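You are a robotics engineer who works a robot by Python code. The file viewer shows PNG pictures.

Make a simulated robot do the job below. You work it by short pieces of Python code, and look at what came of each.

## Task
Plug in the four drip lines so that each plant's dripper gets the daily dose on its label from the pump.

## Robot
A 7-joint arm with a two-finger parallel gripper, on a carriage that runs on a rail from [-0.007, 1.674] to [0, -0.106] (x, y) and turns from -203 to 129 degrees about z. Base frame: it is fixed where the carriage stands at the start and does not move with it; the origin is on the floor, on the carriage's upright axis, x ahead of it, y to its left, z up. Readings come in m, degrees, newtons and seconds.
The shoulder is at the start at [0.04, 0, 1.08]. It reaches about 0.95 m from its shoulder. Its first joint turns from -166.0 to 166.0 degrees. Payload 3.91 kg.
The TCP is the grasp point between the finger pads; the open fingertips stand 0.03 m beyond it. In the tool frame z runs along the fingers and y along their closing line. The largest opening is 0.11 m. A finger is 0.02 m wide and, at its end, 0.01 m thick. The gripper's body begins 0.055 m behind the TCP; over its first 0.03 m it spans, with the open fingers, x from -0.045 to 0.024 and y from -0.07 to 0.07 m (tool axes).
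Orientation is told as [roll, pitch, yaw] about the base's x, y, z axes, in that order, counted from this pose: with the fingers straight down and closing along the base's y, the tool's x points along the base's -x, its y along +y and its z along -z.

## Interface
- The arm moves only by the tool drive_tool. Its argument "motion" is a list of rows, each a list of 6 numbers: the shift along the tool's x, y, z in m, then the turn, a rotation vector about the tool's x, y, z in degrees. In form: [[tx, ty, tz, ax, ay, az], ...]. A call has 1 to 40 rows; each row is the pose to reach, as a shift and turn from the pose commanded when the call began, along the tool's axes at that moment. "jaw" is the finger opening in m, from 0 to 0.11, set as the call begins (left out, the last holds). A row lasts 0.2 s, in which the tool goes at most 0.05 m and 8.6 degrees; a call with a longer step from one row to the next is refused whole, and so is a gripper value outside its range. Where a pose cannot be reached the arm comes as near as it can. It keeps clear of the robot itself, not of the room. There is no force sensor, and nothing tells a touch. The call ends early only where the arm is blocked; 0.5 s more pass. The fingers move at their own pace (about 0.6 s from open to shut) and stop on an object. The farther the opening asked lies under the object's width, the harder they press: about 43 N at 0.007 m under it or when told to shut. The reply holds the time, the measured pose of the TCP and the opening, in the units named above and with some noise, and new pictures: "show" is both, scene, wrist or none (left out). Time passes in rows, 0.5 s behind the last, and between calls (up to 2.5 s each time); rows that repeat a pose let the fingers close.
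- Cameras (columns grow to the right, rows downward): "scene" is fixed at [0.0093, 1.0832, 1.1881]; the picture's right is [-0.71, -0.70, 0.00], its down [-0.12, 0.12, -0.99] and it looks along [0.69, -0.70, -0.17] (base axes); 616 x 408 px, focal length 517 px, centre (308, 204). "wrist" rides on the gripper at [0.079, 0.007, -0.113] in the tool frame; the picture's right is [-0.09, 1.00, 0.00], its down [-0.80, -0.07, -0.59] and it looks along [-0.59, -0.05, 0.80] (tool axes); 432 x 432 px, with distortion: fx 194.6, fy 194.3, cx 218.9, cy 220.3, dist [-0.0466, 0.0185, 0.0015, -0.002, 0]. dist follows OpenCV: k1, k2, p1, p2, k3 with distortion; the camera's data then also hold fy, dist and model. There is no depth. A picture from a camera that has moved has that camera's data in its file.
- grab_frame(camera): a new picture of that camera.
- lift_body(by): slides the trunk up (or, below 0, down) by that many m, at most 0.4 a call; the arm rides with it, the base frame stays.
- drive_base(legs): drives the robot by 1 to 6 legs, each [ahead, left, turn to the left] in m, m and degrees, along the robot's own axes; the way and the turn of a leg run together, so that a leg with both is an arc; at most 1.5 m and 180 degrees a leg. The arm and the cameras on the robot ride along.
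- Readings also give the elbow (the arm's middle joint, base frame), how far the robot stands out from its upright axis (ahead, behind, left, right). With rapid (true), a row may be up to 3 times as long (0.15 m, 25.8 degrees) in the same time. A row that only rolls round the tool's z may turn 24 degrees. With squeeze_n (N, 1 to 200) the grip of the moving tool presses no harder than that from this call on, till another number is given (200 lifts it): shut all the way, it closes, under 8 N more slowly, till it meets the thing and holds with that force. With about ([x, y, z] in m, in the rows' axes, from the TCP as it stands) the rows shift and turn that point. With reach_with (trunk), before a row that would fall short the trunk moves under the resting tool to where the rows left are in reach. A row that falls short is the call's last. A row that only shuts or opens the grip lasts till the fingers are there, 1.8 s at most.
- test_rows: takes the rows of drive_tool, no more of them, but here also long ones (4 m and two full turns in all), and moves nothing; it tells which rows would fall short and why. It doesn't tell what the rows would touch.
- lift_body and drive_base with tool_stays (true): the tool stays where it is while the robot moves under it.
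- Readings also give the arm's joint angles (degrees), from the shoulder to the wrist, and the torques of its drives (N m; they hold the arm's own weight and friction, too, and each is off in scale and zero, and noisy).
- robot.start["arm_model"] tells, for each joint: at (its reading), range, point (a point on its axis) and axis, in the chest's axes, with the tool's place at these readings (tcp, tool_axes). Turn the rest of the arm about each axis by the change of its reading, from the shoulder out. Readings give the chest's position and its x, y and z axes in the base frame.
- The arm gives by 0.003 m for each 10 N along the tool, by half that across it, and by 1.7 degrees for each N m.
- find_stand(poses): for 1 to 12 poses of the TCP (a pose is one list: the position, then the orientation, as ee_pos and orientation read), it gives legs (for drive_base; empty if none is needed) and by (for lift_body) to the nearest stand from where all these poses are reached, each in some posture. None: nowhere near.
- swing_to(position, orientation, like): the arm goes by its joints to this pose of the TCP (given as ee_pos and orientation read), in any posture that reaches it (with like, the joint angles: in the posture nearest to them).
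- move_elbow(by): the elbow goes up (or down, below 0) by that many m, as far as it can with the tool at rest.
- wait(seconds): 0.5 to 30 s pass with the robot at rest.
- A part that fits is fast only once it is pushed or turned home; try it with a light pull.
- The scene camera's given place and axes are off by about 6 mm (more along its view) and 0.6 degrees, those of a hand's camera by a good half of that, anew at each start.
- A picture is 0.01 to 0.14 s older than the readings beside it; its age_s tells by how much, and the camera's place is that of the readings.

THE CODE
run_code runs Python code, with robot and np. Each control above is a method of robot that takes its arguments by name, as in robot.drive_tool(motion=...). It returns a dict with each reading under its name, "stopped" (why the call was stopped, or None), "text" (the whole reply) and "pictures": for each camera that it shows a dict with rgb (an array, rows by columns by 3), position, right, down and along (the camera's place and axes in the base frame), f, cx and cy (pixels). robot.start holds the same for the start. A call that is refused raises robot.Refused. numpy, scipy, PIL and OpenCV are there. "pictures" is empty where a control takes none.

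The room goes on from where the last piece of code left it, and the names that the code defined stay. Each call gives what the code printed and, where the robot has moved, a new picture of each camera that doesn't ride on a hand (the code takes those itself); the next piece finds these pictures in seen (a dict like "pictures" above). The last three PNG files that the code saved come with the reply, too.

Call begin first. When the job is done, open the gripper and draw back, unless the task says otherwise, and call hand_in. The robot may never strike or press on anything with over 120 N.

Request:
begin()

```text
The code runs in /workdir/runs/start0.
time_s: 0.0
ee_pos: [0.4737, -0.1981, 1.1387]
orientation: [-0.1, 0.0, -0.1]
width: 0.11
joint angles: [13.2, 14.2, -13.5, 97.6, 3.5, 68.7, -27.7]
joint torques: [0.65, -10.91, -1.1, -11.94, -0.17, 0.03, 0.13]
elbow: [0.1626, -0.0391, 1.4361]
trunk travel left (down, up): [-0.525, 0.065]
robot x, y, heading: [0.0007, 0.001, -0.0]
stands out: [0.526, 0.209, 1.885, 0.316]
chest position: [-0.0, 0.0, 1.0798]
chest axes: [[1.0, 0.0, 0.0], [0.0, 1.0, 0.0], [0.0, 0.0, 1.0]]
at 0 s; pictures: scene
```

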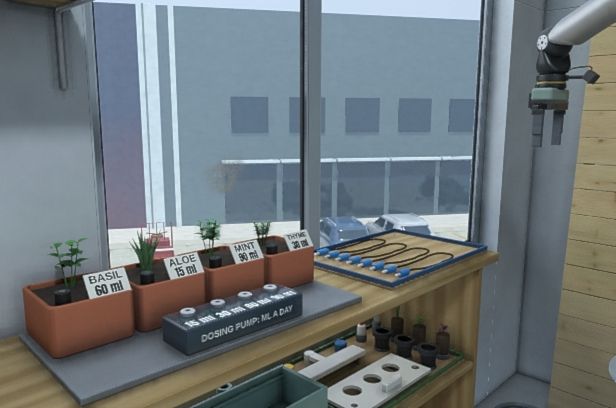

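```python
from PIL import Image
import cv2
print({k:v for k,v in robot.start.items() if k not in('pictures',)})
s=robot.grab_frame(camera='scene')
print(s.keys())
p=s['pictures']['scene']
print({k:v for k,v in p.items() if k!='rgb'})
im=Image.fromarray(p['rgb'])
im.crop((0,200,380,408)).resize((1520,832),Image.LANCZOS).save('a.png')
im.crop((300,210,510,310)).resize((1260,600),Image.LANCZOS).save('b.png')
w=robot.grab_frame(camera='wrist')['pictures']['wrist']
print({k:v for k,v in w.items() if k!='rgb'})
Image.fromarray(w['rgb']).resize((864,864),Image.LANCZOS).save('c.png')
```

```text
{'stopped': None, 'text': 'time_s: 0.0\nee_pos: [0.4737, -0.1981, 1.1387]\norientation: [-0.1, 0.0, -0.1]\nwidth: 0.11\njoint angles: [13.2, 14.2, -13.5, 97.6, 3.5, 68.7, -27.7]\njoint torques: [0.65, -10.91, -1.1, -11.94, -0.17, 0.03, 0.13]\nelbow: [0.1626, -0.0391, 1.4361]\ntrunk travel left (down, up): [-0.525, 0.065]\nrobot x, y, heading: [0.0007, 0.001, -0.0]\nstands out: [0.526, 0.209, 1.885, 0.316]\nchest position: [-0.0, 0.0, 1.0798]\nchest axes: [[1.0, 0.0, 0.0], [0.0, 1.0, 0.0], [0.0, 0.0, 1.0]]', 'time_s': 0.0, 'ee_pos': [0.4737, -0.1981, 1.1387], 'orientation': [-0.1, 0.0, -0.1], 'width': 0.11, 'joint angles': [13.2, 14.2, -13.5, 97.6, 3.5, 68.7, -27.7], 'joint torques': [0.65, -10.91, -1.1, -11.94, -0.17, 0.03, 0.13], 'elbow': [0.1626, -0.0391, 1.4361], 'trunk travel left (down, up)': [-0.525, 0.065], 'robot x, y, heading': [0.0007, 0.001, -0.0], 'stands out': [0.526, 0.209, 1.885, 0.316], 'chest position': [-0.0, 0.0, 1.0798], 'chest axes': [[1.0, 0.0, 0.0], [0.0, 1.0, 0.0], [0.0, 0.0, 1.0]], 'arm_model': {'at': [13.23, 14.18, -13.54, 97.57, 3.53, 68.66, -27.67], 'range': [[-164.0, 164.0], [-84.0, 118.0], [-147.0, 147.0], [2.0, 147.0], [-164.0, 164.0], [-115.0, 115.0], [-172.0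, 172.0]], 'point': [[0.04, 0.0, -0.16], [0.04, 0.0, 0.0], [0.0672, -0.0064, 0.1105], [0.1633, -0.0381, 0.3594], [0.2716, -0.0922, 0.3526], [0.4735, -0.1981, 0.2636], [0.4735, -0.1981, 0.1936]], 'axis': [[0.0, 0.0, -1.0], [0.2289, 0.9734, 0.0], [0.2385, -0.0561, 0.9695], [0.4435, 0.8944, -0.0574], [0.825, -0.4324, -0.3639], [0.4643, 0.8857, 0.0001], [0.0001, 0.0, -1.0]], 'slides': [False, False, False, False, False, False, False], 'tcp': [0.4735, -0.1981, 0.0586], 'tool_axes': [[-1.0, -0.0002, -0.0001], [-0.0002, 1.0, 0.0], [0.0001, 0.0, -1.0]]}}
dict_keys(['stopped', 'text', 'taken', 'pictures'])
{'position': array([0.0093, 1.0832, 1.1881]), 'right': array([-0.7129, -0.7013,  0.    ]), 'down': array([-0.1191,  0.1211, -0.9855]), 'along': array([ 0.6911, -0.7025, -0.1698]), 'f': 516.6, 'cx': 308.0, 'cy': 204.0, 'age_s': 0.083}
{'position': array([ 0.3952, -0.1913,  1.2521]), 'right': array([0.0885, 0.996 , 0.0013]), 'down': array([ 0.8012, -0.0719,  0.5941]), 'along': array([ 0.5918, -0.0516, -0.8044]), 'f': 194.6, 'cx': 218.9, 'cy': 220.3, 'fy': 194.3, 'dist': array([-0.0466,  0.0185,  0.0015, -0.002 ,  0.    ]), 'model': 'radial', 'age_s': 0.052}
at 0 s; pictures: a.png, b.png, c.png
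```

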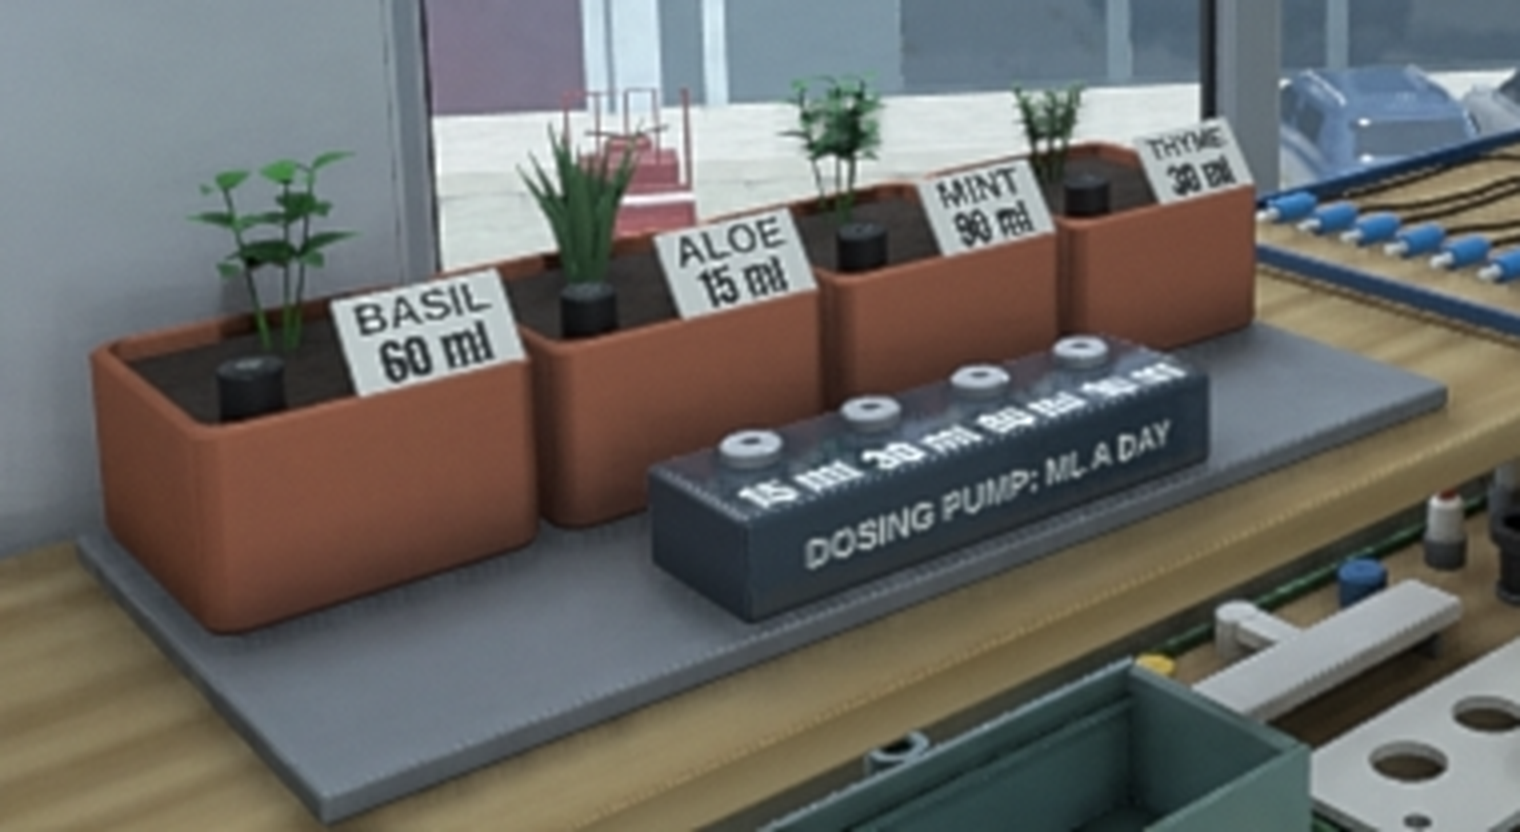

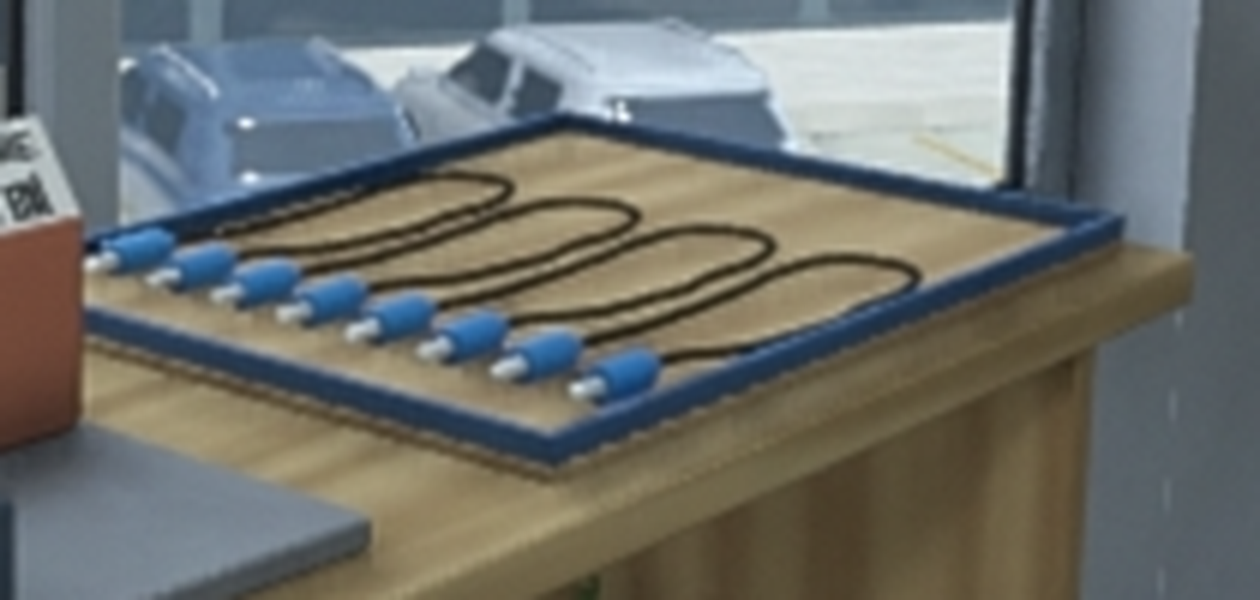

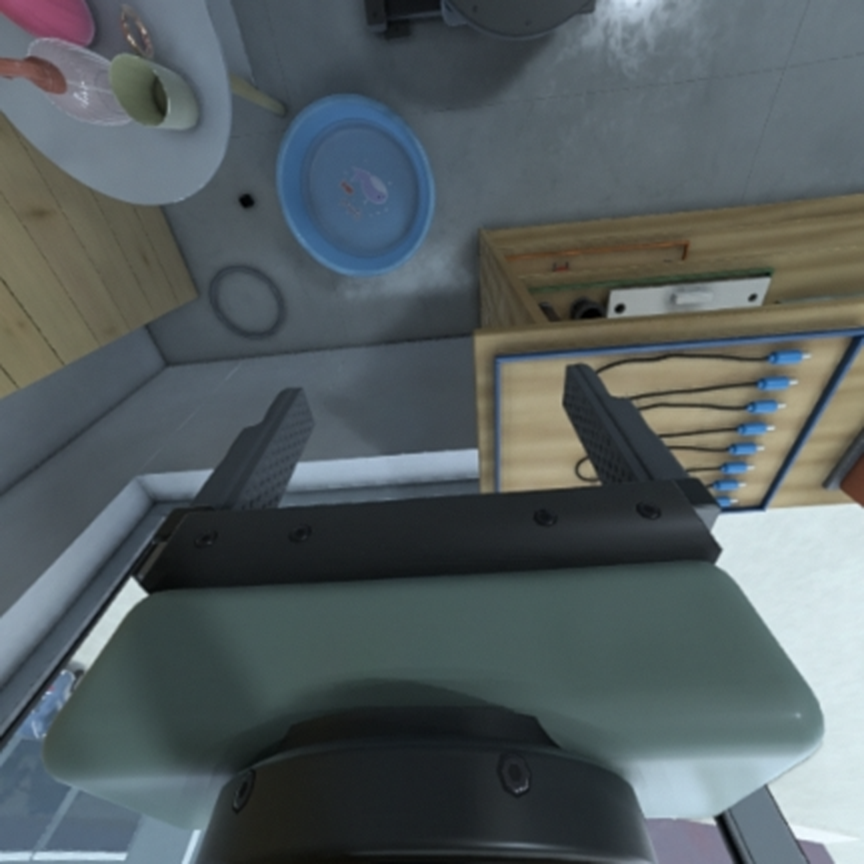

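```python
from scipy.spatial.transform import Rotation as Rot, Slerp
import time
R0=np.diag([-1.,1,-1])
def RfromO(o): return Rot.from_euler('xyz',o,degrees=True).as_matrix()@R0
def OfromR(R): return Rot.from_matrix(R@R0.T).as_euler('xyz',degrees=True)
def ray(p,u,v):
    if 'dist' in p and p['dist'] is not None:
        K=np.array([[p['f'],0,p['cx']],[0,p.get('fy',p['f']),p['cy']],[0,0,1]])
        x,y=cv2.undistortPointsIter(np.array([[[u,v]]],float),K,np.array(p['dist']),None,None,(3,100,1e-10))[0,0]
    else:
        x=(u-p['cx'])/p['f'];y=(v-p['cy'])/p['f']
    d=np.array(p['along'])+x*np.array(p['right'])+y*np.array(p['down'])
    return np.array(p['position']),d/np.linalg.norm(d)
def proj(p,X):
    X=np.atleast_2d(X)-p['position']
    c=np.stack([X@p['right'],X@p['down'],X@p['along']],1)
    x=c[:,0]/c[:,2];y=c[:,1]/c[:,2]
    if 'dist' in p and p['dist'] is not None:
        k1,k2,p1,p2,k3=p['dist'];r2=x*x+y*y
        g=1+k1*r2+k2*r2*r2+k3*r2**3
        x,y=x*g+2*p1*x*y+p2*(r2+2*x*x),y*g+p1*(r2+2*y*y)+2*p2*x*y
    return np.stack([p['cx']+p['f']*x,p['cy']+p.get('fy',p['f'])*y],1)
def tri(rays):
    A=np.zeros((3,3));b=np.zeros(3)
    for o,d in rays:
        M=np.eye(3)-np.outer(d,d);A+=M;b+=M@o
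    X=np.linalg.solve(A,b)
    return X,[float(np.linalg.norm(np.cross(X-o,d))) for o,d in rays]
def onz(p,u,v,z):
    o,d=ray(p,u,v);return o+d*(z-o[2])/d[2]
np.set_printoptions(precision=4,suppress=True,linewidth=150)
S0=p;W0=w
print(tri([ray(S0,300+1120/6,210+218/6),ray(W0,497/2,358/2)]))
print(tri([ray(S0,300+1190/6,210+255/6),ray(W0,475/2,331/2)]))
print(tri([ray(S0,300+625/6,210+375/6),ray(W0,786/2,357/2)]))
print(tri([ray(S0,300+545/6,210+352/6),ray(W0,774/2,384/2)]))
print(tri([ray(S0,300+140/6,210+248/6),ray(W0,722/2,502/2)]))
```

```text
(array([ 0.5787, -0.1422,  0.8596]), [0.0004082330300704008, 0.00040823303007040795])
(array([ 0.5546, -0.1633,  0.843 ]), [0.00246073049967038, 0.002460730499670429])
(array([0.6054, 0.1841, 0.8568]), [0.0011898510523471253, 0.0011898510523472886])
(array([0.6395, 0.1843, 0.8577]), [0.00151003001083908, 0.0015100300108390927])
(array([0.8346, 0.1893, 0.8599]), [0.0023637399016941895, 0.002363739901694027])
at 0 s; pictures: none, as the robot has not moved
```

```python
class St: pass
st=St(); st.p=np.array(robot.start['ee_pos']); st.R=RfromO([0,0,0]); st.last=robot.start
def rows_to(wps,step=0.035,ang=6.,p0=None,Rs=None):
    p0=st.p if p0 is None else p0; Rs=st.R if Rs is None else Rs
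    out=[];pa,Ra=p0,Rs
    for pb,Rb in wps:
        pb=np.array(pb,float); Rb=Ra if Rb is None else Rb
        rv=Rot.from_matrix(Ra.T@Rb).as_rotvec()
        n=max(1,int(np.ceil(max(np.linalg.norm(pb-pa)/step,np.degrees(np.linalg.norm(rv))/ang))))
        for i in range(1,n+1):
            t=i/n; out.append((pa+(pb-pa)*t,Ra@Rot.from_rotvec(rv*t).as_matrix()))
        pa,Ra=pb,Rb
    return out
def rel(poses,p0,Rs):
    return [list(map(float,np.r_[Rs.T@(p-p0),np.degrees(Rot.from_matrix(Rs.T@R).as_rotvec())])) for p,R in poses]
def brief(r):
    print('t',r['time_s'],'pos',r['ee_pos'],'ori',r['orientation'],'w',r['width'],'q',r['joint angles'],'stop',r['stopped'])
def sync(r):
    st.p=np.array(r['ee_pos']);st.R=RfromO(r['orientation']);st.last=r
def path(wps,jaw=None,step=0.035,ang=6.,hold=0,quiet=False,**kw):
    poses=rows_to(wps,step,ang); poses+= [poses[-1]]*hold
    while poses:
        ch,poses=poses[:40],poses[40:]
        a=dict(motion=rel(ch,st.p,st.R),**kw)
        if jaw is not None: a['jaw']=jaw
        r=robot.drive_tool(**a); st.last=r
        if r['stopped']:
            print('STOPPED',r['text']); sync(r); return r
        st.p,st.R=ch[-1]
    e=np.linalg.norm(np.array(r['ee_pos'])-st.p)
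    if not quiet: brief(r)
    if e>0.004: print('off by',np.array(r['ee_pos'])-st.p, r['text'])
    return r
def go(p,R=None,**kw): return path([(p,R)],**kw)
def test(wps):
    r=robot.test_rows(motion=rel([(np.array(p,float),R) for p,R in wps],st.p,st.R)); print(r['text']); return r
V={}
def wrist(name=None,save=None,crop=(0,0,432,300),k=3):
    w=robot.grab_frame(camera='wrist')['pictures']['wrist']; w['tp']=np.array(st.last['ee_pos']); w['tR']=RfromO(st.last['orientation'])
    if name: V[name]=w
    if save: show(w,save,crop,k)
    return w
def scene(name=None,save=None,crop=(0,180,616,408),k=2):
    w=robot.grab_frame(camera='scene')['pictures']['scene']
    if name: V[name]=w
    if save: show(w,save,crop,k)
    return w
def show(w,save,crop=None,k=3):
    im=Image.fromarray(w['rgb'])
    if crop: im=im.crop(crop)
    im.resize((im.width*k,im.height*k),Image.BICUBIC).save(save)
r=go([0.66,0.15,1.06],RfromO([0,0,0]))
wrist('t1','a.png')
print(r['text'])
```

```text
t 2.9 pos [0.6588, 0.1509, 1.0615] ori [-0.2, 0.0, -0.1] w 0.11 q [-15.6, 42.1, -3.4, 65.3, 2.3, 72.8, 12.4] stop None
time_s: 2.9
ee_pos: [0.6588, 0.1509, 1.0615]
orientation: [-0.2, 0.0, -0.1]
width: 0.11
joint angles: [-15.6, 42.1, -3.4, 65.3, 2.3, 72.8, 12.4]
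joint torques: [1.06, -18.09, -0.25, -11.98, -0.02, -0.07, 0.06]
elbow: [0.3132, 0.0724, 1.3354]
joints allow a turn about the tool's z of: [180.0, -210.0]
trunk travel left (down, up): [-0.525, 0.065]
robot x, y, heading: [0.0006, 0.001, -0.0]
stands out: [0.705, 0.209, 1.885, 0.316]
chest position: [-0.0003, -0.0003, 1.0798]
chest axes: [[1.0, -0.0001, 0.0002], [0.0001, 1.0, 0.0003], [-0.0002, -0.0003, 1.0]]
at 3 s; pictures: scene, a.png
```

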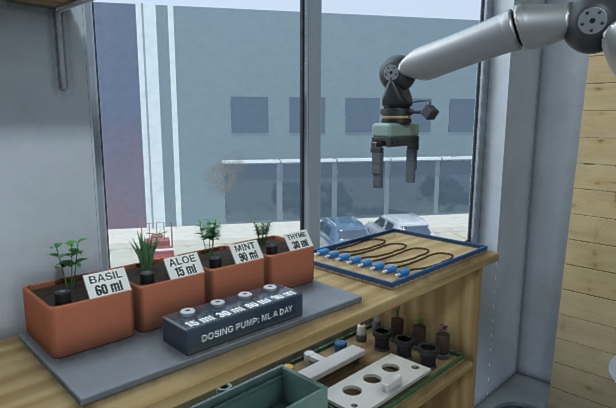

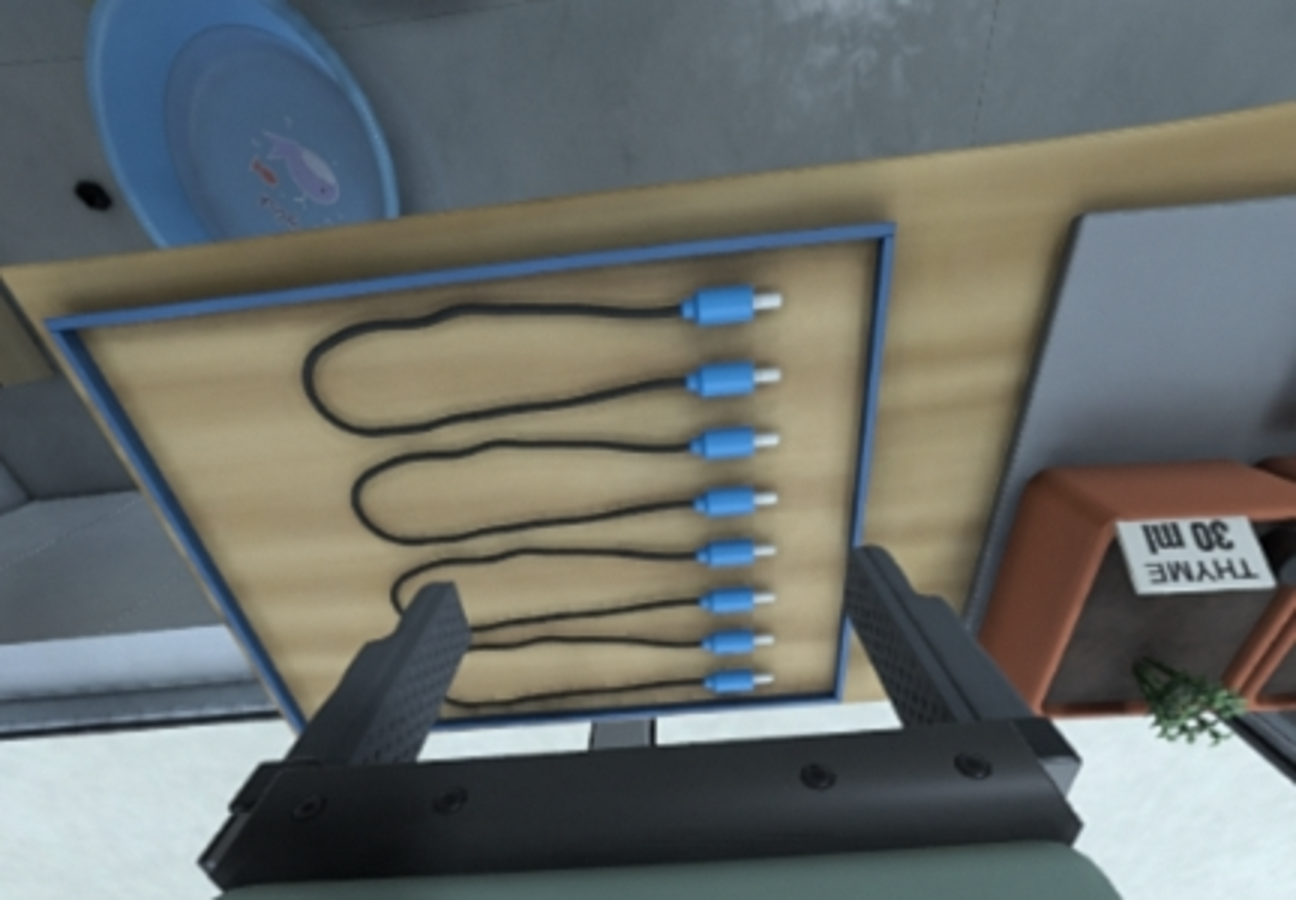

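```python
for u,v in [(723,305),(723,380),(724,443),(727,501),(728,553),(729,600),(730,642),(731,680)]:
    print(onz(V['t1'],(u+.5)/3-.5,(v+.5)/3-.5,0.857))
for nm,(u,v,x) in dict(basil=(84,238,.72),aloe=(139,232,.72),mint=(210,219,.72),thyme=(262,221,.72)).items():
    o,d=ray(S0,u,v);print(nm,o+d*(x-o[0])/d[0])
go([0.58,0.15,1.08],RfromO([0,0,0]))
r=robot.drive_base(legs=[[0,0.35,0]]);print(r['text']);sync(r)
wrist('p1','a.png')
```

```text
[0.6084 0.1851 0.857 ]
[0.6414 0.1841 0.857 ]
[0.6728 0.1838 0.857 ]
[0.7051 0.1847 0.857 ]
[0.7374 0.1846 0.857 ]
[0.7698 0.1846 0.857 ]
[0.8019 0.1847 0.857 ]
[0.834  0.1849 0.857 ]
basil [0.72   0.8036 1.02  ]
aloe [0.72   0.722  1.0153]
mint [0.72   0.5944 1.0167]
thyme [0.72   0.481  0.9966]
t 4.0 pos [0.5799, 0.1496, 1.0804] ori [-0.1, -0.1, -0.1] w 0.11 q [-17.8, 28.7, -3.2, 85.0, 1.7, 66.2, 14.2] stop None
time_s: 6.5
ee_pos: [0.5792, 0.5057, 1.079]
orientation: [0.0, 0.0, 0.2]
width: 0.11
joint angles: [-17.8, 28.8, -3.2, 84.9, 1.7, 66.4, 14.3]
joint torques: [0.88, -15.21, -0.57, -11.74, -0.18, 0.03, 0.14]
elbow: [0.2485, 0.4175, 1.3969]
trunk travel left (down, up): [-0.525, 0.065]
robot x, y, heading: [-0.0024, 0.3511, 0.3]
stands out: [0.629, 0.209, 1.53, 0.67]
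chest position: [-0.0005, 0.354, 1.0809]
chest axes: [[1.0, 0.0026, 0.0], [-0.0026, 1.0, -0.0001], [0.0, 0.0001, 1.0]]
at 6 s; pictures: scene, a.png
```

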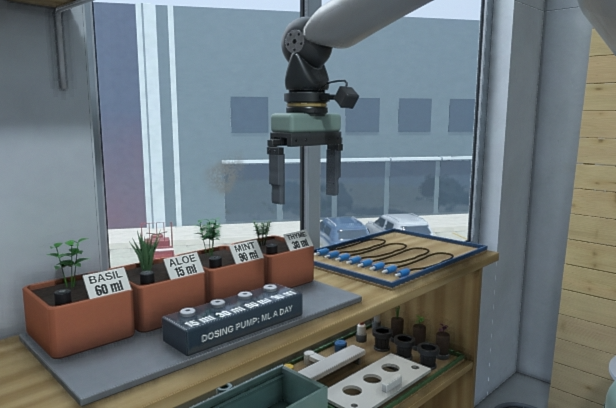

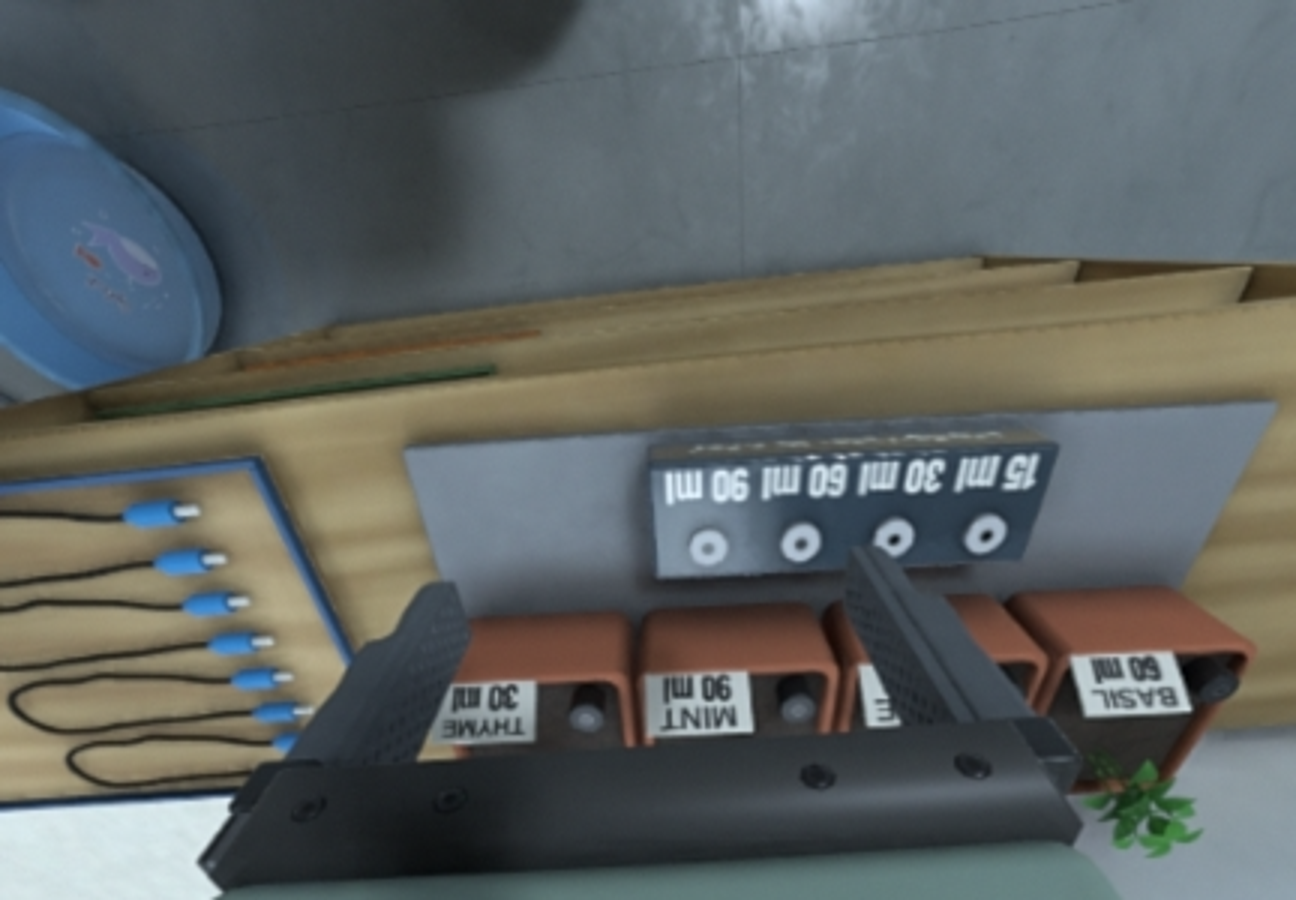

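```python
go([0.66,0.52,1.06],RfromO([0,-15,0]),hold=1);wrist('p2','a.png')
go([0.66,0.72,1.06],RfromO([0,-15,0]),hold=1);wrist('p3','b.png')
go([0.62,0.62,1.01],RfromO([0,-45,0]),hold=1);wrist('p4','c.png')
```

```text
t 7.5 pos [0.661, 0.5186, 1.0603] ori [-0.1, -14.9, 0.2] w 0.11 q [-19.2, 34.9, -4.8, 79.1, -1.6, 51.8, 16.3] stop None
t 9.2 pos [0.6595, 0.7197, 1.0622] ori [-0.1, -14.9, 0.2] w 0.11 q [-34.9, 50.0, -5.3, 51.7, -4.3, 65.8, 33.3] stop None
t 11.0 pos [0.6186, 0.6216, 1.0129] ori [-0.2, -45.0, 0.3] w 0.11 q [-59.5, 36.7, -37.4, 103.9, -24.7, 7.5, 58.9] stop None
at 11 s; pictures: scene, a.png, b.png, c.png
```

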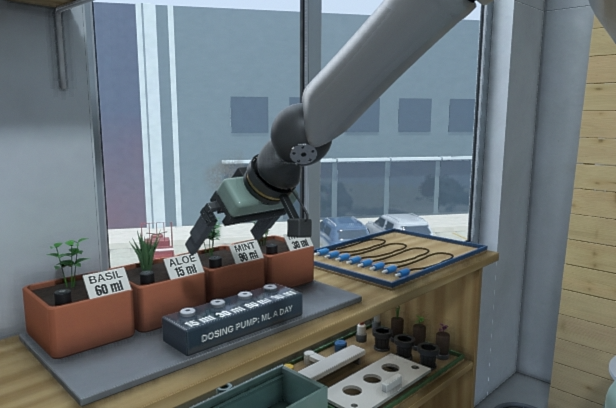

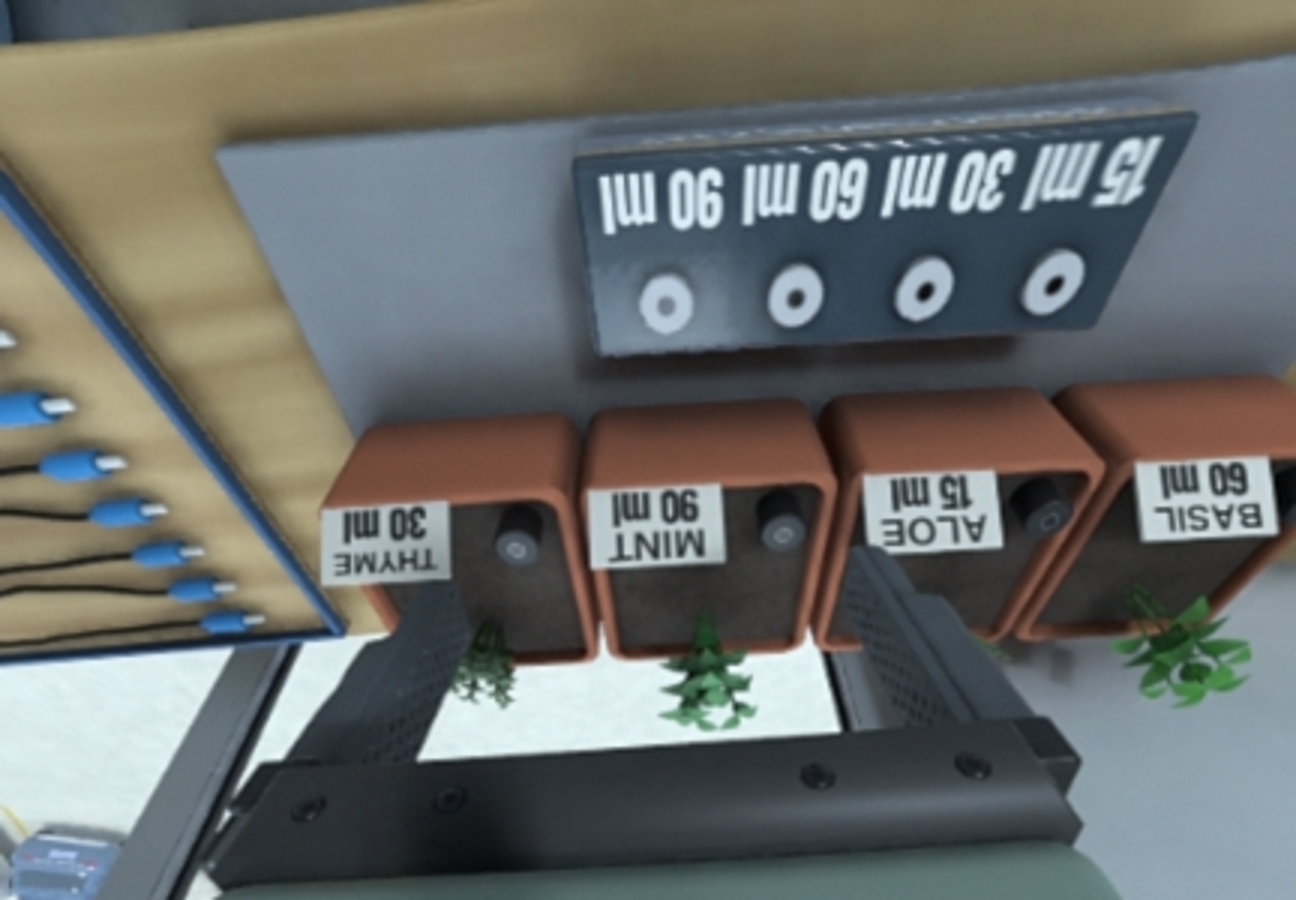

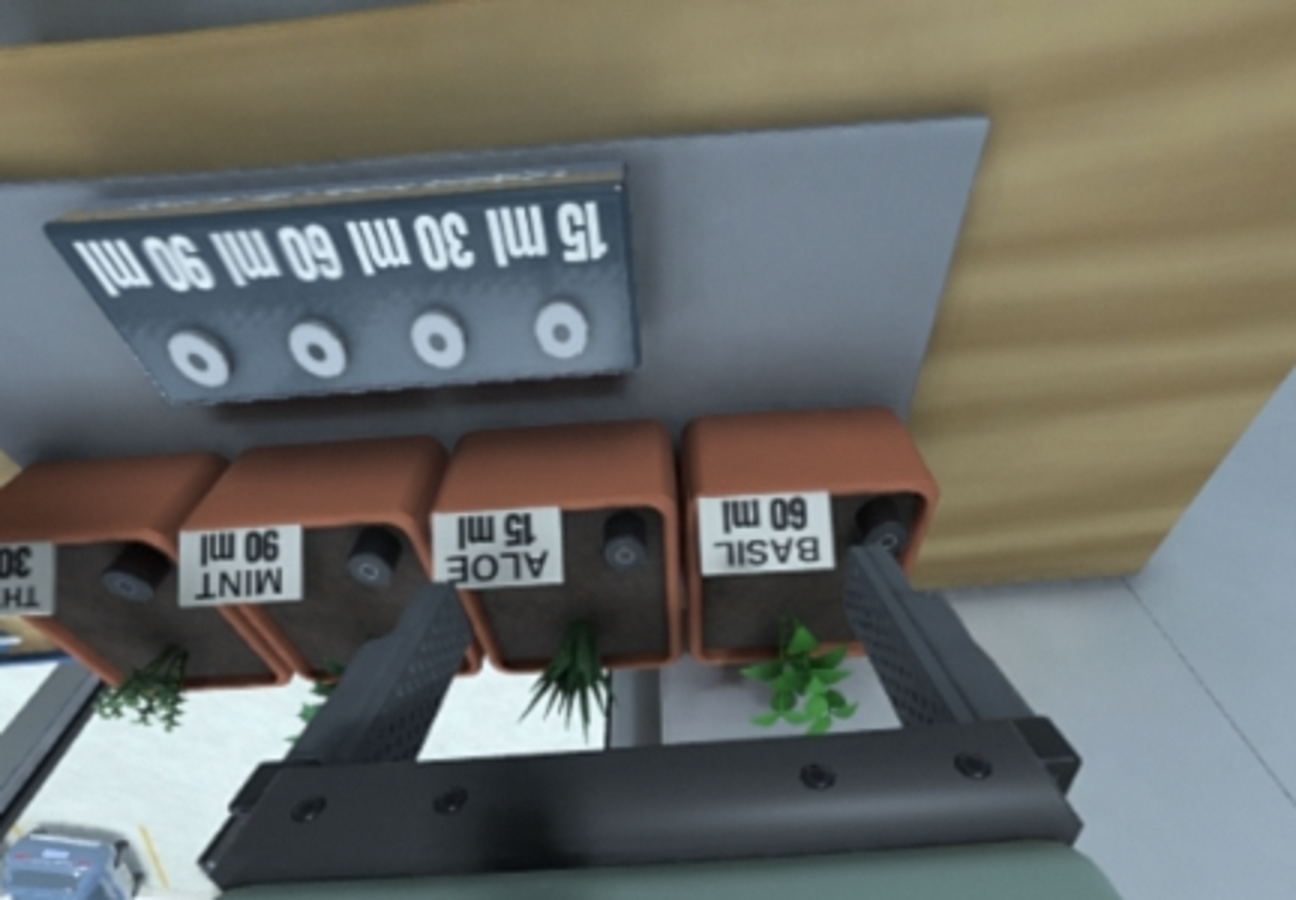

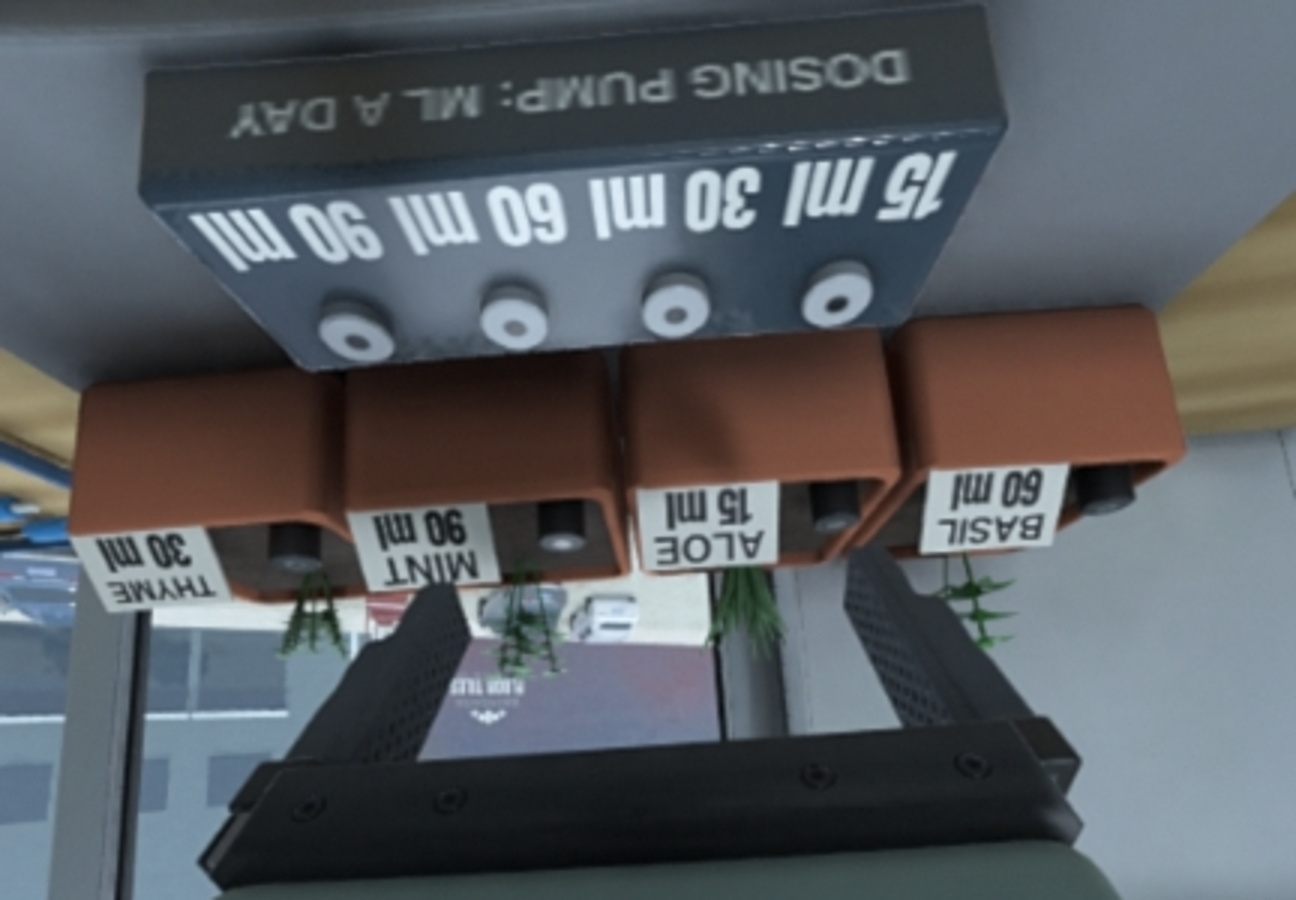

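```python
for i in range(4):
    r=robot.wait(seconds=0.5);brief(r)
print(st.p)
go([0.62,0.60,1.07],RfromO([0,0,0]),hold=2);wrist('p5')
go([0.64,0.60,1.07],RfromO([0,-10,-50]),hold=2);wrist('p6','a.png')
go([0.65,0.56,1.07],RfromO([0,0,-90]),hold=2);wrist('p7','b.png')
go([0.64,0.64,1.07],RfromO([0,-10,50]),hold=2);wrist('p8','c.png')
```

```text
t 11.5 pos [0.6186, 0.622, 1.0129] ori [-0.3, -45.0, 0.4] w 0.11 q [-59.5, 36.7, -37.4, 103.8, -24.7, 7.6, 58.9] stop None
t 12.0 pos [0.6186, 0.6221, 1.0128] ori [-0.3, -45.0, 0.4] w 0.11 q [-59.5, 36.7, -37.3, 103.8, -24.7, 7.6, 58.9] stop None
t 12.5 pos [0.6186, 0.6221, 1.0129] ori [-0.3, -45.0, 0.4] w 0.11 q [-59.5, 36.7, -37.3, 103.8, -24.7, 7.6, 58.9] stop None
t 13.0 pos [0.6186, 0.6221, 1.0129] ori [-0.3, -45.0, 0.4] w 0.11 q [-59.5, 36.7, -37.3, 103.8, -24.7, 7.6, 58.9] stop None
[0.62 0.62 1.01]
t 15.5 pos [0.6204, 0.601, 1.0705] ori [0.1, 0.1, -0.1] w 0.11 q [-22.6, 40.5, 0.1, 66.4, 0.0, 73.2, 23.1] stop None
t 17.9 pos [0.6402, 0.6011, 1.0711] ori [-0.1, -10.2, -50.1] w 0.11 q [-32.9, 42.7, -14.3, 64.1, -0.2, 71.1, 72.8] stop None
t 19.7 pos [0.6503, 0.5608, 1.0701] ori [0.0, 0.1, -90.0] w 0.11 q [-27.9, 44.1, -18.2, 61.9, 13.1, 75.8, 101.5] stop None
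t 25.2 pos [0.6403, 0.6405, 1.0717] ori [-0.2, -10.0, 49.9] w 0.11 q [-16.8, 41.5, 13.0, 65.9, -5.1, 64.2, -22.0] stop None
at 25 s; pictures: scene, a.png, b.png, c.png
```

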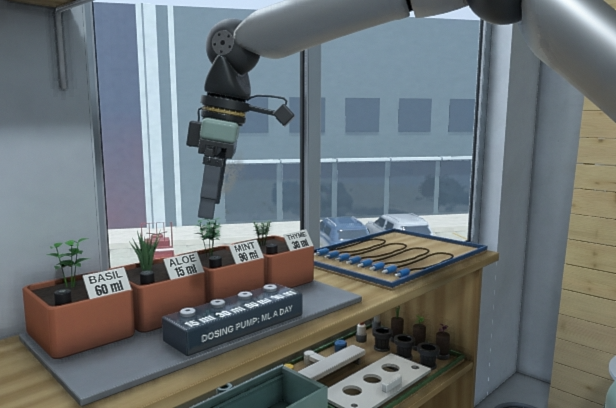

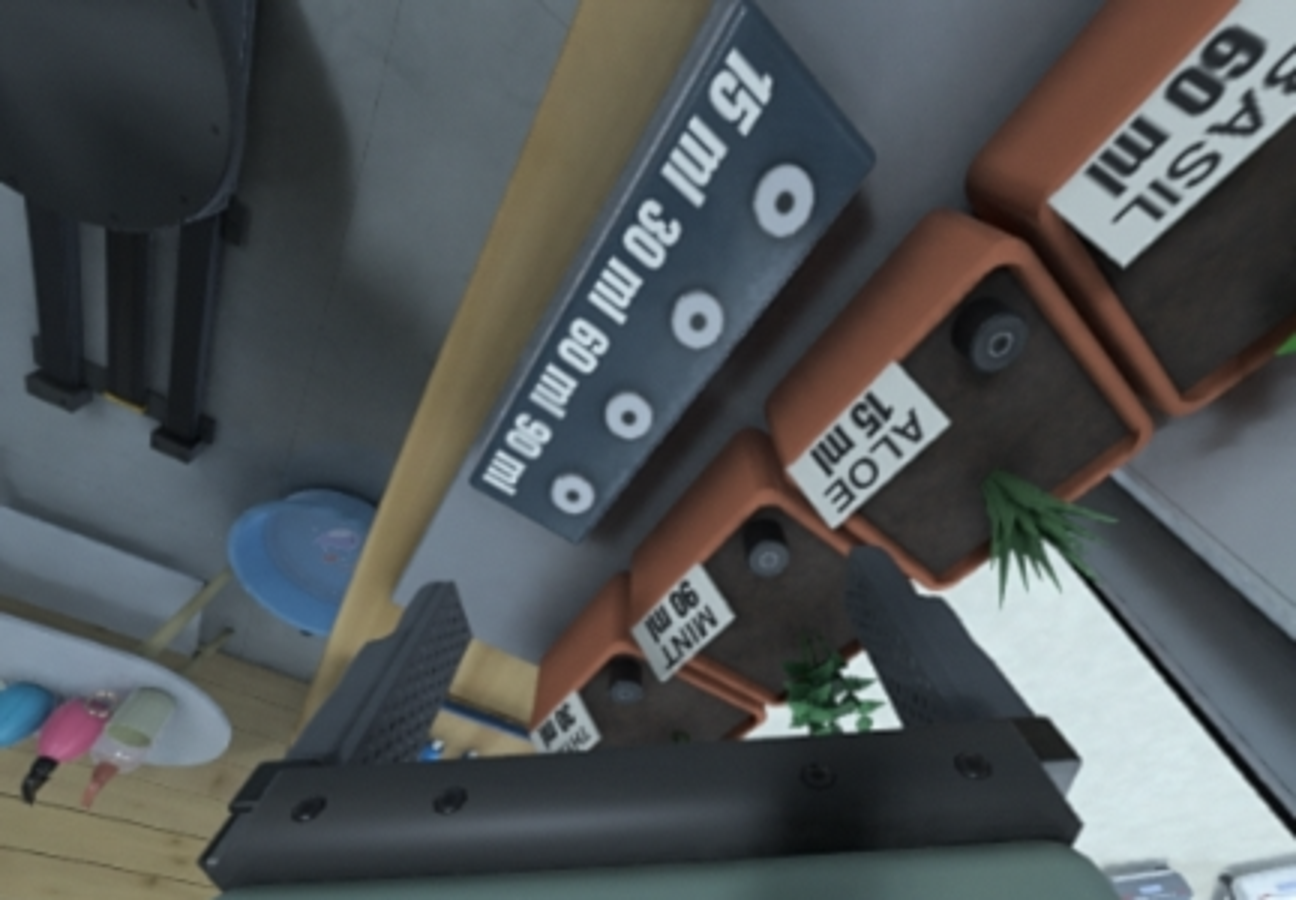

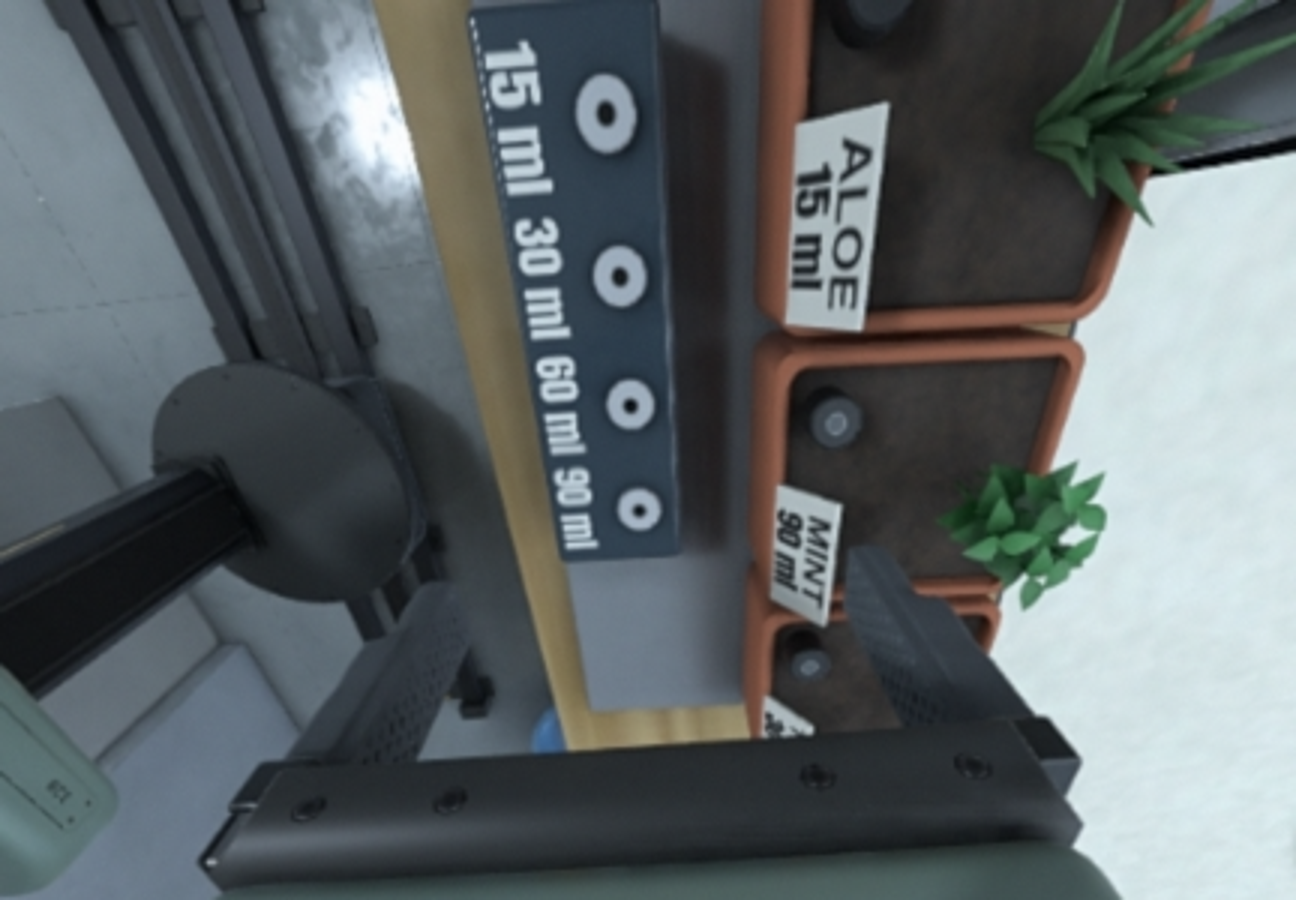

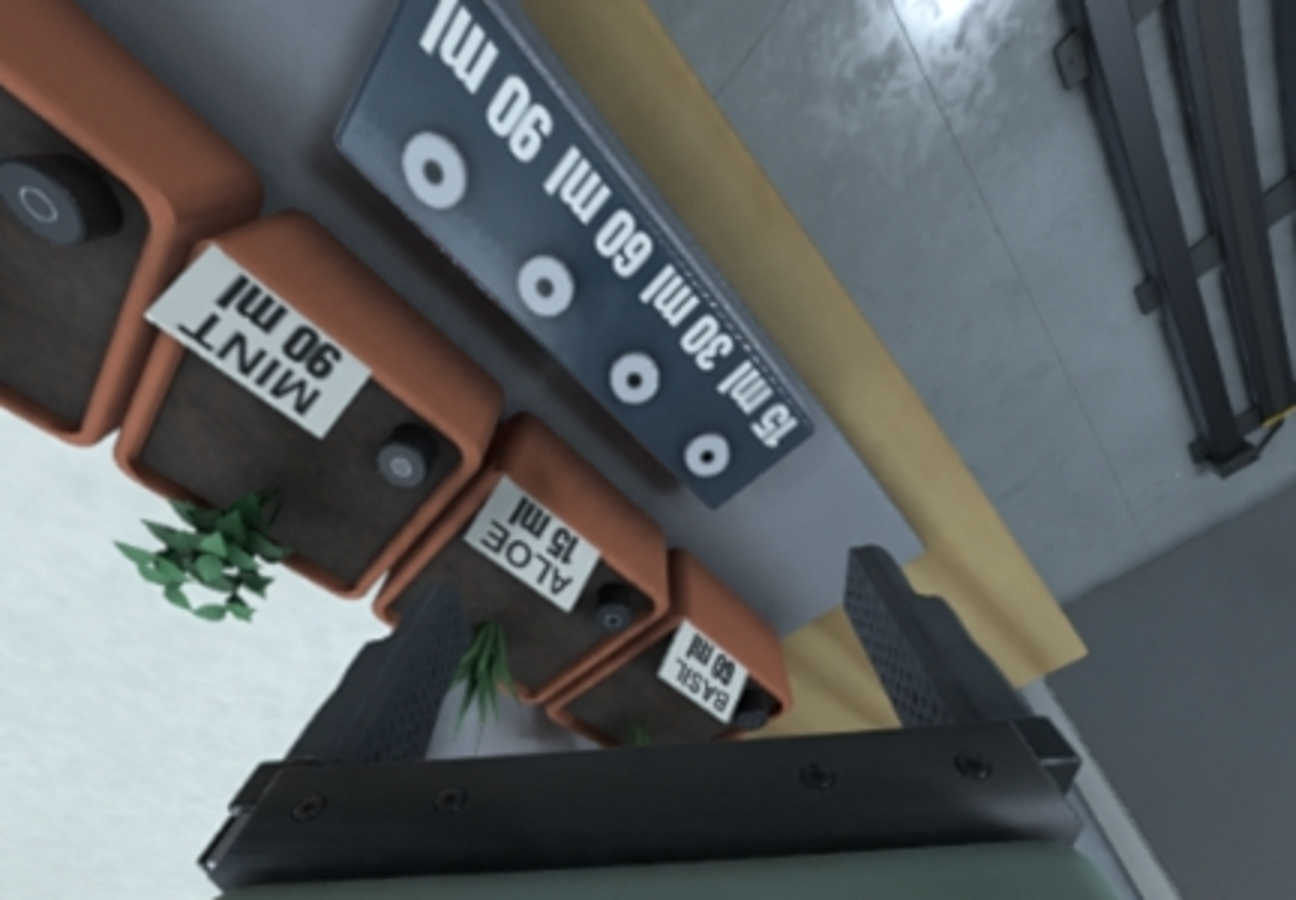

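```python
go([0.62,0.62,1.07],RfromO([0,-15,0]))
go([0.66,0.78,1.05],RfromO([0,-20,0]),hold=2);wrist('p9','a.png')
go([0.66,0.78,1.06],RfromO([0,-10,-50]),hold=2);wrist('p10','b.png')
def P3(u,v,k=3,o=(0,0)): return ((u+.5)/k-.5+o[0],(v+.5)/k-.5+o[1])
obs={'p1':{'90':(708,547),'60':(801,542),'30':(894,539),'15':(986,535),'thyme':(587,717),'mint':(796,707)},
'p2':{'90':(665,304),'60':(796,298),'30':(925,291),'15':(1054,285),'thyme':(517,549),'mint':(785,533),'aloe':(1049,520)},
'p3':{'90':(198,361),'60':(317,351),'30':(438,342),'15':(561,332),'thyme':(127,586),'mint':(369,571),'aloe':(624,553)},
'p4':{'90':(355,341),'60':(514,328),'30':(677,315),'15':(839,302),'mint':(562,542)},
'p6':{'90':(572,494),'60':(628,417),'30':(698,322),'15':(785,202),'mint':(768,558),'aloe':(1000,343)},
'p7':{'90':(639,511),'60':(631,406),'30':(620,276),'15':(606,114),'mint':(836,423),'thyme':(811,667)},
'p8':{'90':(433,172),'60':(545,287),'30':(634,380),'15':(707,457),'thyme':(36,203),'mint':(401,466),'aloe':(611,620)}}
for n in ['90','60','30','15','thyme','mint','aloe']:
    X,e=tri([ray(V[k],*P3(*o[n])) for k,o in obs.items() if n in o]);print(n,X,np.array(e)*1000)
for k in ['p1','p2','p4','p7','p8']:
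    w=V[k];print(w['tR'].T@(w['position']-w['tp']),w['tR'].T@w['right'],w['tR'].T@w['along'])
```

```text
t 27.4 pos [0.6197, 0.6188, 1.0723] ori [0.1, -15.1, -0.3] w 0.11 q [-28.6, 34.0, -3.2, 78.9, -5.9, 53.6, 29.6] stop None
t 29.0 pos [0.6621, 0.7819, 1.0522] ori [0.0, -19.9, -0.2] w 0.11 q [-39.2, 56.3, -4.6, 42.1, -9.0, 66.0, 40.0] stop None
t 30.7 pos [0.6586, 0.7796, 1.0558] ori [1.1, -14.9, -26.0] w 0.11 q [-38.4, 71.3, -6.7, 10.7, -6.4, 90.2, 62.2] stop None
off by [-0.0014 -0.0004 -0.0042] time_s: 30.7
ee_pos: [0.6586, 0.7796, 1.0558]
orientation: [1.1, -14.9, -26.0]
width: 0.11
joint angles: [-38.4, 71.3, -6.7, 10.7, -6.4, 90.2, 62.2]
joint torques: [0.5, -22.33, -0.45, -11.87, -0.61, -0.26, 0.07]
elbow: [0.3351, 0.5809, 1.1657]
out of reach, approached as far as the arm can: row 6 (row 6: the arm is stretched; short by 0.002 m and 8.0 degrees)
joints allow a turn about the tool's z of: [110.0, -230.0]
trunk travel left (down, up): [-0.525, 0.065]
robot x, y, heading: [-0.0021, 0.3543, 0.2]
stands out: [0.704, 0.209, 1.53, 0.671]
chest position: [-0.0006, 0.3544, 1.0808]
chest axes: [[1.0, 0.0026, 0.0001], [-0.0026, 1.0, 0.0], [-0.0001, 0.0, 1.0]]
90 [0.641  0.5296 0.902 ] [2.0636 3.1088 4.3719 0.7867 1.8248 4.372  5.2798]
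60 [0.6426 0.5801 0.902 ] [2.2434 3.0936 4.5113 0.5652 2.035  4.2834 4.9759]
30 [0.6443 0.6307 0.9017] [1.7942 3.349  4.475  0.2151 1.9593 4.5858 4.59  ]
15 [0.6458 0.6811 0.9013] [1.5542 3.3818 4.2492 0.4479 1.7931 4.9504 4.6186]
thyme [0.723  0.4542 0.9422] [2.2739 2.1437 3.5233 4.3232 4.1036]
mint [0.7258 0.5752 0.9422] [3.0382 2.2357 4.6932 0.2706 1.5637 4.4057 4.6521]
aloe [0.7333 0.6983 0.9388] [2.2215 1.6076 3.0808 3.2603]
[ 0.0793  0.0068 -0.114 ] [-0.0888  0.9961 -0.0005] [-0.5934 -0.0525  0.8031]
[ 0.0794  0.0068 -0.1129] [-0.0884  0.9961 -0.0014] [-0.5914 -0.0513  0.8046]
[ 0.0801  0.0054 -0.1119] [-0.0872  0.9962  0.0021] [-0.5926 -0.0535  0.8037]
[ 0.0781  0.0062 -0.1125] [-0.0891  0.996   0.0012] [-0.5913 -0.0538  0.8047]
[ 0.0795  0.0064 -0.1127] [-0.0891  0.996  -0.0013] [-0.5911 -0.0518  0.805 ]
at 31 s; pictures: scene, a.png, b.png
```

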